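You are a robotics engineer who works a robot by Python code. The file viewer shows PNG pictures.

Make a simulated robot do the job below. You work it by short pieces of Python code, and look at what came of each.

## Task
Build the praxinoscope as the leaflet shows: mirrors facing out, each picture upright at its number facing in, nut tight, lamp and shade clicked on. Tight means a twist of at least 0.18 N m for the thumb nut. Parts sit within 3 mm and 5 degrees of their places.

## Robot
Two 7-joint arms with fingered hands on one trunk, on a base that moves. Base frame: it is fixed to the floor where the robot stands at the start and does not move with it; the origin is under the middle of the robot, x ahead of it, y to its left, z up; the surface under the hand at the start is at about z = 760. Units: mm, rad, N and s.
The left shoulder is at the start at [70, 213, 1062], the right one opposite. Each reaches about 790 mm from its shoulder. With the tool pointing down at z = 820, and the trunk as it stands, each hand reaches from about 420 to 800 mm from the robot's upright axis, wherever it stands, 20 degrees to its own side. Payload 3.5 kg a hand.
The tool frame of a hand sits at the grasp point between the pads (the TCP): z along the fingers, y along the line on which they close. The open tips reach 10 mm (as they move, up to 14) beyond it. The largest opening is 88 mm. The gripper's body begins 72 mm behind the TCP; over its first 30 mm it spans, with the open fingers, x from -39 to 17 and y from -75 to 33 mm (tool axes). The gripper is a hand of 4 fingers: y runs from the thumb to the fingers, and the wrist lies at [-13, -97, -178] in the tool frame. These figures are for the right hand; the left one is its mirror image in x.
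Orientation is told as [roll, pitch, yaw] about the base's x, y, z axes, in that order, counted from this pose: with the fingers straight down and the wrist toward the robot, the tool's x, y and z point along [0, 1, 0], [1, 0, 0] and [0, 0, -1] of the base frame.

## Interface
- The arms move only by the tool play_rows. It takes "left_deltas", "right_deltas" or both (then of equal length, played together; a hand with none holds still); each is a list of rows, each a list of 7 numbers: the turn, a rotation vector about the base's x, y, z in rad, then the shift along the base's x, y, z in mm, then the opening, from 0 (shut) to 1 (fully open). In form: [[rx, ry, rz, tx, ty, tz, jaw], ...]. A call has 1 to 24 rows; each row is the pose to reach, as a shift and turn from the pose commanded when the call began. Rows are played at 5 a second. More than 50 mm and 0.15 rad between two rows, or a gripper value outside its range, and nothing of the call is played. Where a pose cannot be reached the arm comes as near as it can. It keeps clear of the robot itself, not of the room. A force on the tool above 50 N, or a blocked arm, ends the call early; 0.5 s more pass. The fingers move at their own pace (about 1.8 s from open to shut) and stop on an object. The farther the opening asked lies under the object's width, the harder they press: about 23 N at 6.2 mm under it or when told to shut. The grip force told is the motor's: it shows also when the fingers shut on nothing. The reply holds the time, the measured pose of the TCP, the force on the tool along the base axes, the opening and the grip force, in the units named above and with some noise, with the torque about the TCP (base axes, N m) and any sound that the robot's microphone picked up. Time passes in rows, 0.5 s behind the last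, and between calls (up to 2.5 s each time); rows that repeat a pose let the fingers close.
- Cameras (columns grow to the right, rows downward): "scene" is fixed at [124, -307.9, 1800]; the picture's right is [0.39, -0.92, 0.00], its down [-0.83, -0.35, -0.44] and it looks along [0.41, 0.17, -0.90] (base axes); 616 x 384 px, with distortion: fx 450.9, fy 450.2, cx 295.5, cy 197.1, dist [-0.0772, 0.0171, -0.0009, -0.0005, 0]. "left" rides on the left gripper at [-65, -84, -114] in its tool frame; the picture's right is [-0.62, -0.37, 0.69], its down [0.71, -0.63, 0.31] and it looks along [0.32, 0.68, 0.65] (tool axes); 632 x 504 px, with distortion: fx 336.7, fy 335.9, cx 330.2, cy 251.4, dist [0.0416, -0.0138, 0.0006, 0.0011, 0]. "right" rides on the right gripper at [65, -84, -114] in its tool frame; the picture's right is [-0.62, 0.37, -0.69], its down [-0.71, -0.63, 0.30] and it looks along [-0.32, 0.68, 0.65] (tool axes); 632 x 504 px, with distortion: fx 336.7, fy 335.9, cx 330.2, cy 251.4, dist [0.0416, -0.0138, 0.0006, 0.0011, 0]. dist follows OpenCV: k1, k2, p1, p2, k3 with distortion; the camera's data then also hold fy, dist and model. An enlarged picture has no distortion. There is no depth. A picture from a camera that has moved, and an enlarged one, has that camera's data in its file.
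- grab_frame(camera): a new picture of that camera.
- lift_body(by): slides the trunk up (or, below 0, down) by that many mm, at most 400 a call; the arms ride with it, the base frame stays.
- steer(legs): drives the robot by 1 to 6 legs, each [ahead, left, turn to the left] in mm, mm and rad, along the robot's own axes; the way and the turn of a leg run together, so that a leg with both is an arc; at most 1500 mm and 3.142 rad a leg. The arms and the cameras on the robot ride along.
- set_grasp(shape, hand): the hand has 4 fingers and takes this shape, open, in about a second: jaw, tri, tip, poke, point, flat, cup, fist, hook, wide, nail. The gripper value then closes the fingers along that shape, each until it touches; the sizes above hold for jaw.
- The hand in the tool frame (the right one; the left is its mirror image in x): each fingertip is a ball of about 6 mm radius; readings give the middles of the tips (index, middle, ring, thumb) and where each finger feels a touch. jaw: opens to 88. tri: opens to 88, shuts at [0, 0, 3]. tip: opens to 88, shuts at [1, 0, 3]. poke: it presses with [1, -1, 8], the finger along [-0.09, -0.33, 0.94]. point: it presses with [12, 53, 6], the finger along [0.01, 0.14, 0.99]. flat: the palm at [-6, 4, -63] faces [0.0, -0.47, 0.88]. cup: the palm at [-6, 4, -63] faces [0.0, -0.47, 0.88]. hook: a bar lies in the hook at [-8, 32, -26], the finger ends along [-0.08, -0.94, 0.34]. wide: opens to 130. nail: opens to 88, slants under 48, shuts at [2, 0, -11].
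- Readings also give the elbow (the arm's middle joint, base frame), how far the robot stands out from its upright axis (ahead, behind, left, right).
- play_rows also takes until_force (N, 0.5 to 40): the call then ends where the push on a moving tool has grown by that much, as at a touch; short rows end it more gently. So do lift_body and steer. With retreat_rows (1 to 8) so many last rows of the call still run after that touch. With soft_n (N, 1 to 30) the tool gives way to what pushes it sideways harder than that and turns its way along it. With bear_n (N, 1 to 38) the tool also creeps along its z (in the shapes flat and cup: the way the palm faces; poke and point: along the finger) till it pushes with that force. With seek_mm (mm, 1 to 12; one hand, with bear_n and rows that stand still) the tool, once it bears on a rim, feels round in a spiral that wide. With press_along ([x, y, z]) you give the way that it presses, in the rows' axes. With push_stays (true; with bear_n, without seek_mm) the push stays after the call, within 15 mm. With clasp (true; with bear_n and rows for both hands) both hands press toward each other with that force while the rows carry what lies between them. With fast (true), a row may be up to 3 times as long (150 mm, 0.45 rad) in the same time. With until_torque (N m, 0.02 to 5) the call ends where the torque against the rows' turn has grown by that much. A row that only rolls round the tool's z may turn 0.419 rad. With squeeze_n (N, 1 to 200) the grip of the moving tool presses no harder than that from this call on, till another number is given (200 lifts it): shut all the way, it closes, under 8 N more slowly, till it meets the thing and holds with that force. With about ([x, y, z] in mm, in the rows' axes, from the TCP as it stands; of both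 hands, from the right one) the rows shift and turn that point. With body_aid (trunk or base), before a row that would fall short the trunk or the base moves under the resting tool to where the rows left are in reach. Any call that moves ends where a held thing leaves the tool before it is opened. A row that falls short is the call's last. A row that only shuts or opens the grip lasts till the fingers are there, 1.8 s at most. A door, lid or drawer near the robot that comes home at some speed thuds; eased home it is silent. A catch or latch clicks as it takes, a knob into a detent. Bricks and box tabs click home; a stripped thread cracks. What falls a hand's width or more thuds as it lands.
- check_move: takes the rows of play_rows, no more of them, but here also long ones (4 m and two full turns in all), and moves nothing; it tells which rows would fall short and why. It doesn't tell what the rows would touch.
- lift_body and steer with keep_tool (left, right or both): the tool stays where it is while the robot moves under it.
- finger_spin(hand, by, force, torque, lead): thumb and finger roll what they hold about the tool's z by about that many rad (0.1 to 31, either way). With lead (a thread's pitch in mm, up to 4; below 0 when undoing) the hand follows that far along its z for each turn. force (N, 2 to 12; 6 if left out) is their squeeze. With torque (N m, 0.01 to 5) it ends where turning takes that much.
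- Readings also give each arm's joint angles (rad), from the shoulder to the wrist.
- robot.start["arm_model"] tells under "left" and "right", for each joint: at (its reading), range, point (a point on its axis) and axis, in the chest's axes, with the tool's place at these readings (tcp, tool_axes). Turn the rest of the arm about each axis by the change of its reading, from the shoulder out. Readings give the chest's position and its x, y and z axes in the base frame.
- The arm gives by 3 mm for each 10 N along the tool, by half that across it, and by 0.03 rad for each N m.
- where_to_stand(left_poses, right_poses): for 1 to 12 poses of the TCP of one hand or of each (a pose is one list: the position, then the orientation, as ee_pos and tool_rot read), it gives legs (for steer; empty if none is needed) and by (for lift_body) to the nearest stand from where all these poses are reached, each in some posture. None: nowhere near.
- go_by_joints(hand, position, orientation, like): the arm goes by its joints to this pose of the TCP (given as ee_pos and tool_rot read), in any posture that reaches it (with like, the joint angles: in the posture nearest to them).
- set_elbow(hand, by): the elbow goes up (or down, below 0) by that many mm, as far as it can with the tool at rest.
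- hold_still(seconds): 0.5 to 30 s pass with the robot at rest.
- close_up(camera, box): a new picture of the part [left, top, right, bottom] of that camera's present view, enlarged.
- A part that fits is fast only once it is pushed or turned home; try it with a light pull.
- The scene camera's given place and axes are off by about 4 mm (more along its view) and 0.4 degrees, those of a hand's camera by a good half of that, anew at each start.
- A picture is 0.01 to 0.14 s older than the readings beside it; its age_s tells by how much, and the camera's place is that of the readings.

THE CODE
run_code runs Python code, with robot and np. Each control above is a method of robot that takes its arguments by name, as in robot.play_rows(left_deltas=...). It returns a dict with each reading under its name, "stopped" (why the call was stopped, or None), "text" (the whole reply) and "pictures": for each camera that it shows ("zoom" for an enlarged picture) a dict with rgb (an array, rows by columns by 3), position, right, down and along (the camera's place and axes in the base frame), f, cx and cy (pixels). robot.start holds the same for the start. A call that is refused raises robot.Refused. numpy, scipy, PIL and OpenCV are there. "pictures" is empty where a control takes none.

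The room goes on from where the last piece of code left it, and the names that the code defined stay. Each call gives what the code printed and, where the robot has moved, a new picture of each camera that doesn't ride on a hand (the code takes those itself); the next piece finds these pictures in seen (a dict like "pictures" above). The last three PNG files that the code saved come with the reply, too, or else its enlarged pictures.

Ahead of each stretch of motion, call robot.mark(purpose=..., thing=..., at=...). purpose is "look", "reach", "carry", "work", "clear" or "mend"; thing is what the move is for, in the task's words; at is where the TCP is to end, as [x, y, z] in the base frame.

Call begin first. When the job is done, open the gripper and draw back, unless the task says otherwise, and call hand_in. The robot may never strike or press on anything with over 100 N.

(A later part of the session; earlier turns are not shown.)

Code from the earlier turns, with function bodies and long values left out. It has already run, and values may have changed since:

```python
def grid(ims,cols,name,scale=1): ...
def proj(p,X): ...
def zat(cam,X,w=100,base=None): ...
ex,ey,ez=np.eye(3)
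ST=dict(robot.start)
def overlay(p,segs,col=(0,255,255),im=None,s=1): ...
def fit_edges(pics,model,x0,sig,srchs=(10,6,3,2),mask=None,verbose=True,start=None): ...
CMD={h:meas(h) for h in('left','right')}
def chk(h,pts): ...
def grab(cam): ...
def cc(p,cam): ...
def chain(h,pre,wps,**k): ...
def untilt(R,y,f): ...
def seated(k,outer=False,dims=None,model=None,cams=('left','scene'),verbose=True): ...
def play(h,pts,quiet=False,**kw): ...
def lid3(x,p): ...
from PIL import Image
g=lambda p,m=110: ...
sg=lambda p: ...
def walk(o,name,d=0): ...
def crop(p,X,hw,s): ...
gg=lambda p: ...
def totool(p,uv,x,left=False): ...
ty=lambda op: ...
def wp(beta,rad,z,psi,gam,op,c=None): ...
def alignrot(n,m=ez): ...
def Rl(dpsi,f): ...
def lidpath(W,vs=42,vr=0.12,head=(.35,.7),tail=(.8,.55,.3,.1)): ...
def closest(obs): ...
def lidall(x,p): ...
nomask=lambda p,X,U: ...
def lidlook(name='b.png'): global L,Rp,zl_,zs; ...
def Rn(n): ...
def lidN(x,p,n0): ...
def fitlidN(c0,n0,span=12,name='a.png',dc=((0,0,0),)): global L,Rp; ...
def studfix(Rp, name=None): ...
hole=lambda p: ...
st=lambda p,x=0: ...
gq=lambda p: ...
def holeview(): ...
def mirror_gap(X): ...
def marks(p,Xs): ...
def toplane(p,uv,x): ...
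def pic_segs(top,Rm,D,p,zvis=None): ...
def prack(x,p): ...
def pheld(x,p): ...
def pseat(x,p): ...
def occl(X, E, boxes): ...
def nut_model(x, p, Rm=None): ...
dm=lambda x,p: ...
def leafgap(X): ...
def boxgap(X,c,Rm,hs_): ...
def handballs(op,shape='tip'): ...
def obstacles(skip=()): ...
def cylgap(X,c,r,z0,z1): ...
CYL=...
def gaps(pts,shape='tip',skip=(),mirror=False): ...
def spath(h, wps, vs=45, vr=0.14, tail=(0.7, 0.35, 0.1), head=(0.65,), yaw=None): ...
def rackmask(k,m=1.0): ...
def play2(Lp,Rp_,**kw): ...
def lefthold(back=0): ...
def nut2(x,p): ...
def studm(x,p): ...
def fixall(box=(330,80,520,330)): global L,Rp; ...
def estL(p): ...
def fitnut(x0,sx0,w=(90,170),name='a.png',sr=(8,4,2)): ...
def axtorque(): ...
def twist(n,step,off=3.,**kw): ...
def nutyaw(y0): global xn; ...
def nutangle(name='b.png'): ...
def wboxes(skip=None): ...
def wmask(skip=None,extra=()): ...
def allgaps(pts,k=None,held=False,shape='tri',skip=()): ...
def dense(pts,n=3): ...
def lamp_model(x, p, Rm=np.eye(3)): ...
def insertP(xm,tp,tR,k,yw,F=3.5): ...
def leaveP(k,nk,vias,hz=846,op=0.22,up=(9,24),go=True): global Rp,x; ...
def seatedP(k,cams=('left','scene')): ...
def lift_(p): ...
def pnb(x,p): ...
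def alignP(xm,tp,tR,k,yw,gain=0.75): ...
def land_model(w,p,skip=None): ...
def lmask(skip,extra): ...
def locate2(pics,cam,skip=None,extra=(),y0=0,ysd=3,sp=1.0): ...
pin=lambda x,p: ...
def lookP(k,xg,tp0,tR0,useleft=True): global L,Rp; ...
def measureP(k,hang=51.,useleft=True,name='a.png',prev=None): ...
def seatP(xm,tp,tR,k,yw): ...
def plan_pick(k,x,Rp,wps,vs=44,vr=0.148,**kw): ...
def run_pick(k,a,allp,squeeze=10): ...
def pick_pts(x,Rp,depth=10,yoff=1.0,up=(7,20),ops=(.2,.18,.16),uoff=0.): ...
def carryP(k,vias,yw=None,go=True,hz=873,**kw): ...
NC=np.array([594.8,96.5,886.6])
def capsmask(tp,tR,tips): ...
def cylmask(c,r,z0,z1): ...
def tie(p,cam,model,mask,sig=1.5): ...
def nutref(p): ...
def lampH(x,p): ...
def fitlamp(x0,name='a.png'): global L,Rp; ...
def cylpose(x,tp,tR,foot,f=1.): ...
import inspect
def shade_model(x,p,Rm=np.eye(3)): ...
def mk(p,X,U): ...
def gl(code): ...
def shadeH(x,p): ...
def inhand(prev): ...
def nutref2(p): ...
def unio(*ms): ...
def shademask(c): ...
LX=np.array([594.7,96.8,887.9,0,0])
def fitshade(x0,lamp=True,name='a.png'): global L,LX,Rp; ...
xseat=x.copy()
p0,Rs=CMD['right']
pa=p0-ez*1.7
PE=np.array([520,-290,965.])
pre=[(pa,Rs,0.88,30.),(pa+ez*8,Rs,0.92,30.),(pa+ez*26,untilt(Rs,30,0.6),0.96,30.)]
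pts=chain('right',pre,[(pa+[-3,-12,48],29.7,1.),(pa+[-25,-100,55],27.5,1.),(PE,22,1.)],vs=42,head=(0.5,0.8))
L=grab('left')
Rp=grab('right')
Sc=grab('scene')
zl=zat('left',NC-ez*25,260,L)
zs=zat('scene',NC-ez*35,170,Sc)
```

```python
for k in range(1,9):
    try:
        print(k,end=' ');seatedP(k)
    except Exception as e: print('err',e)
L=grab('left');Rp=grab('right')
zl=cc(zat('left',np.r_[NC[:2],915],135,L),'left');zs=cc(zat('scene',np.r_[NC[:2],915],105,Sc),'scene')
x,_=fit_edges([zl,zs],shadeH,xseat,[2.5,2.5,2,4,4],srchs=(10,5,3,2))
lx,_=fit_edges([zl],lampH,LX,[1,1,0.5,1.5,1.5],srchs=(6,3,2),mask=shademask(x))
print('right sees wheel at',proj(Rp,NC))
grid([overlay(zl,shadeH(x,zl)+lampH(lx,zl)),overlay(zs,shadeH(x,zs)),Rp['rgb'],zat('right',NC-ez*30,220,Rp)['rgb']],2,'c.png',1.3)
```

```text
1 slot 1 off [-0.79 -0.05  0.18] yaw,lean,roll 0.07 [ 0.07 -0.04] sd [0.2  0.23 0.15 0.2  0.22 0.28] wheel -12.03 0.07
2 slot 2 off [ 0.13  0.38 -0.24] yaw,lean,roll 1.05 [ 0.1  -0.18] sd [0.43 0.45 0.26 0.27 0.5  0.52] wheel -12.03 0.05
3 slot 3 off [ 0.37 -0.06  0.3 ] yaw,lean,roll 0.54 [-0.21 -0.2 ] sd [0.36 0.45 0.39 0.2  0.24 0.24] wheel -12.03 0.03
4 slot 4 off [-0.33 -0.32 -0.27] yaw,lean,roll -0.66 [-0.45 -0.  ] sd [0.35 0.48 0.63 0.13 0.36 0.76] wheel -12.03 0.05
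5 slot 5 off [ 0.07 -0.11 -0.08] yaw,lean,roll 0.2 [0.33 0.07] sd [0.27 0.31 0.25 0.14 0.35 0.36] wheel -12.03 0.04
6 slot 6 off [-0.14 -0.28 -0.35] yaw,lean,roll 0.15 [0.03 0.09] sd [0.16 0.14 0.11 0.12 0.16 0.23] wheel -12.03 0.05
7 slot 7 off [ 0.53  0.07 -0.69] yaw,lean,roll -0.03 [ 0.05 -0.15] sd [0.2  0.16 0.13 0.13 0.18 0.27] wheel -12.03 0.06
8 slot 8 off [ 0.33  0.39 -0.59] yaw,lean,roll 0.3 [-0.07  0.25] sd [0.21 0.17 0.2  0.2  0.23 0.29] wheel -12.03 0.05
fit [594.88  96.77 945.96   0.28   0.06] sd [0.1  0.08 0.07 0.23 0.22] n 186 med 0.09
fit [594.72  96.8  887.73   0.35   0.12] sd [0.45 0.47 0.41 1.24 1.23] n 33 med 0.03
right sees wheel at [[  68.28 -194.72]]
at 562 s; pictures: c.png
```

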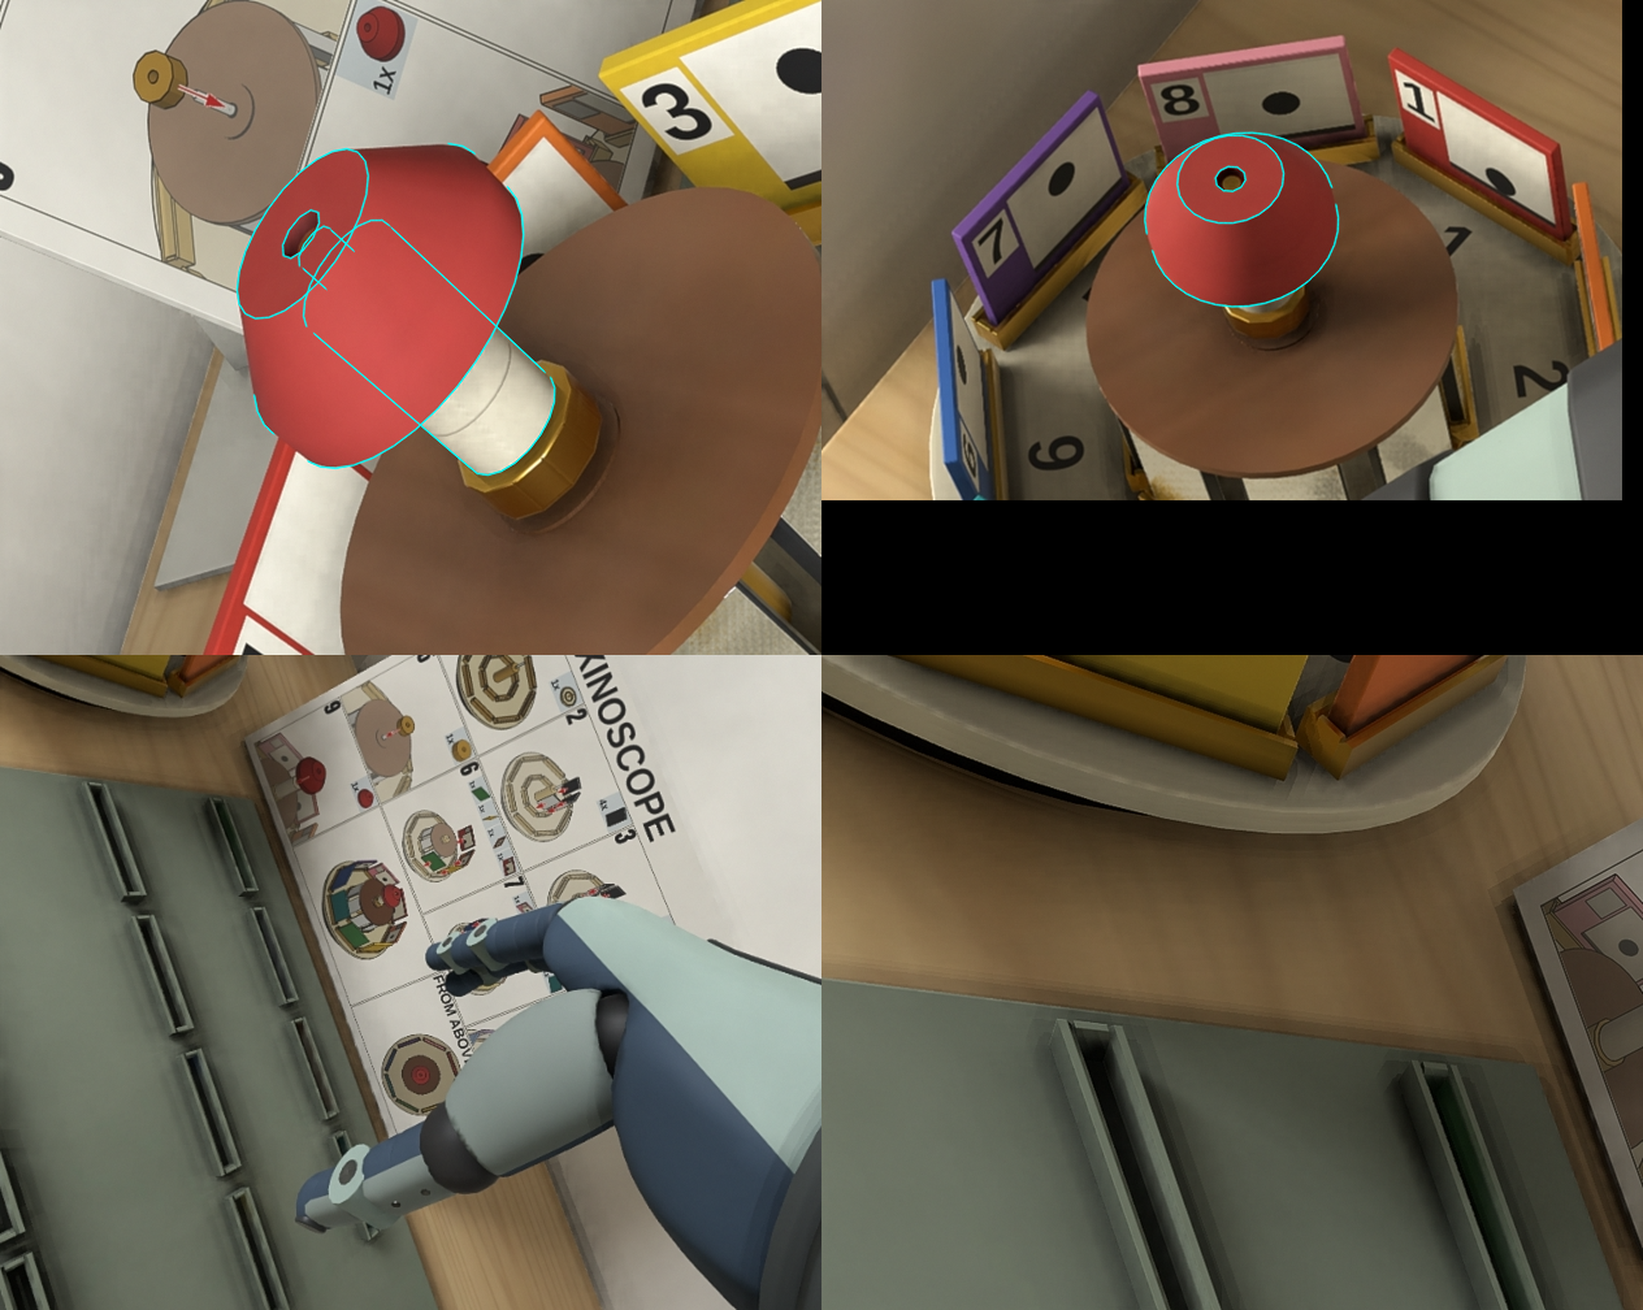

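Request:
hand_in()

```text
Handed in.
```

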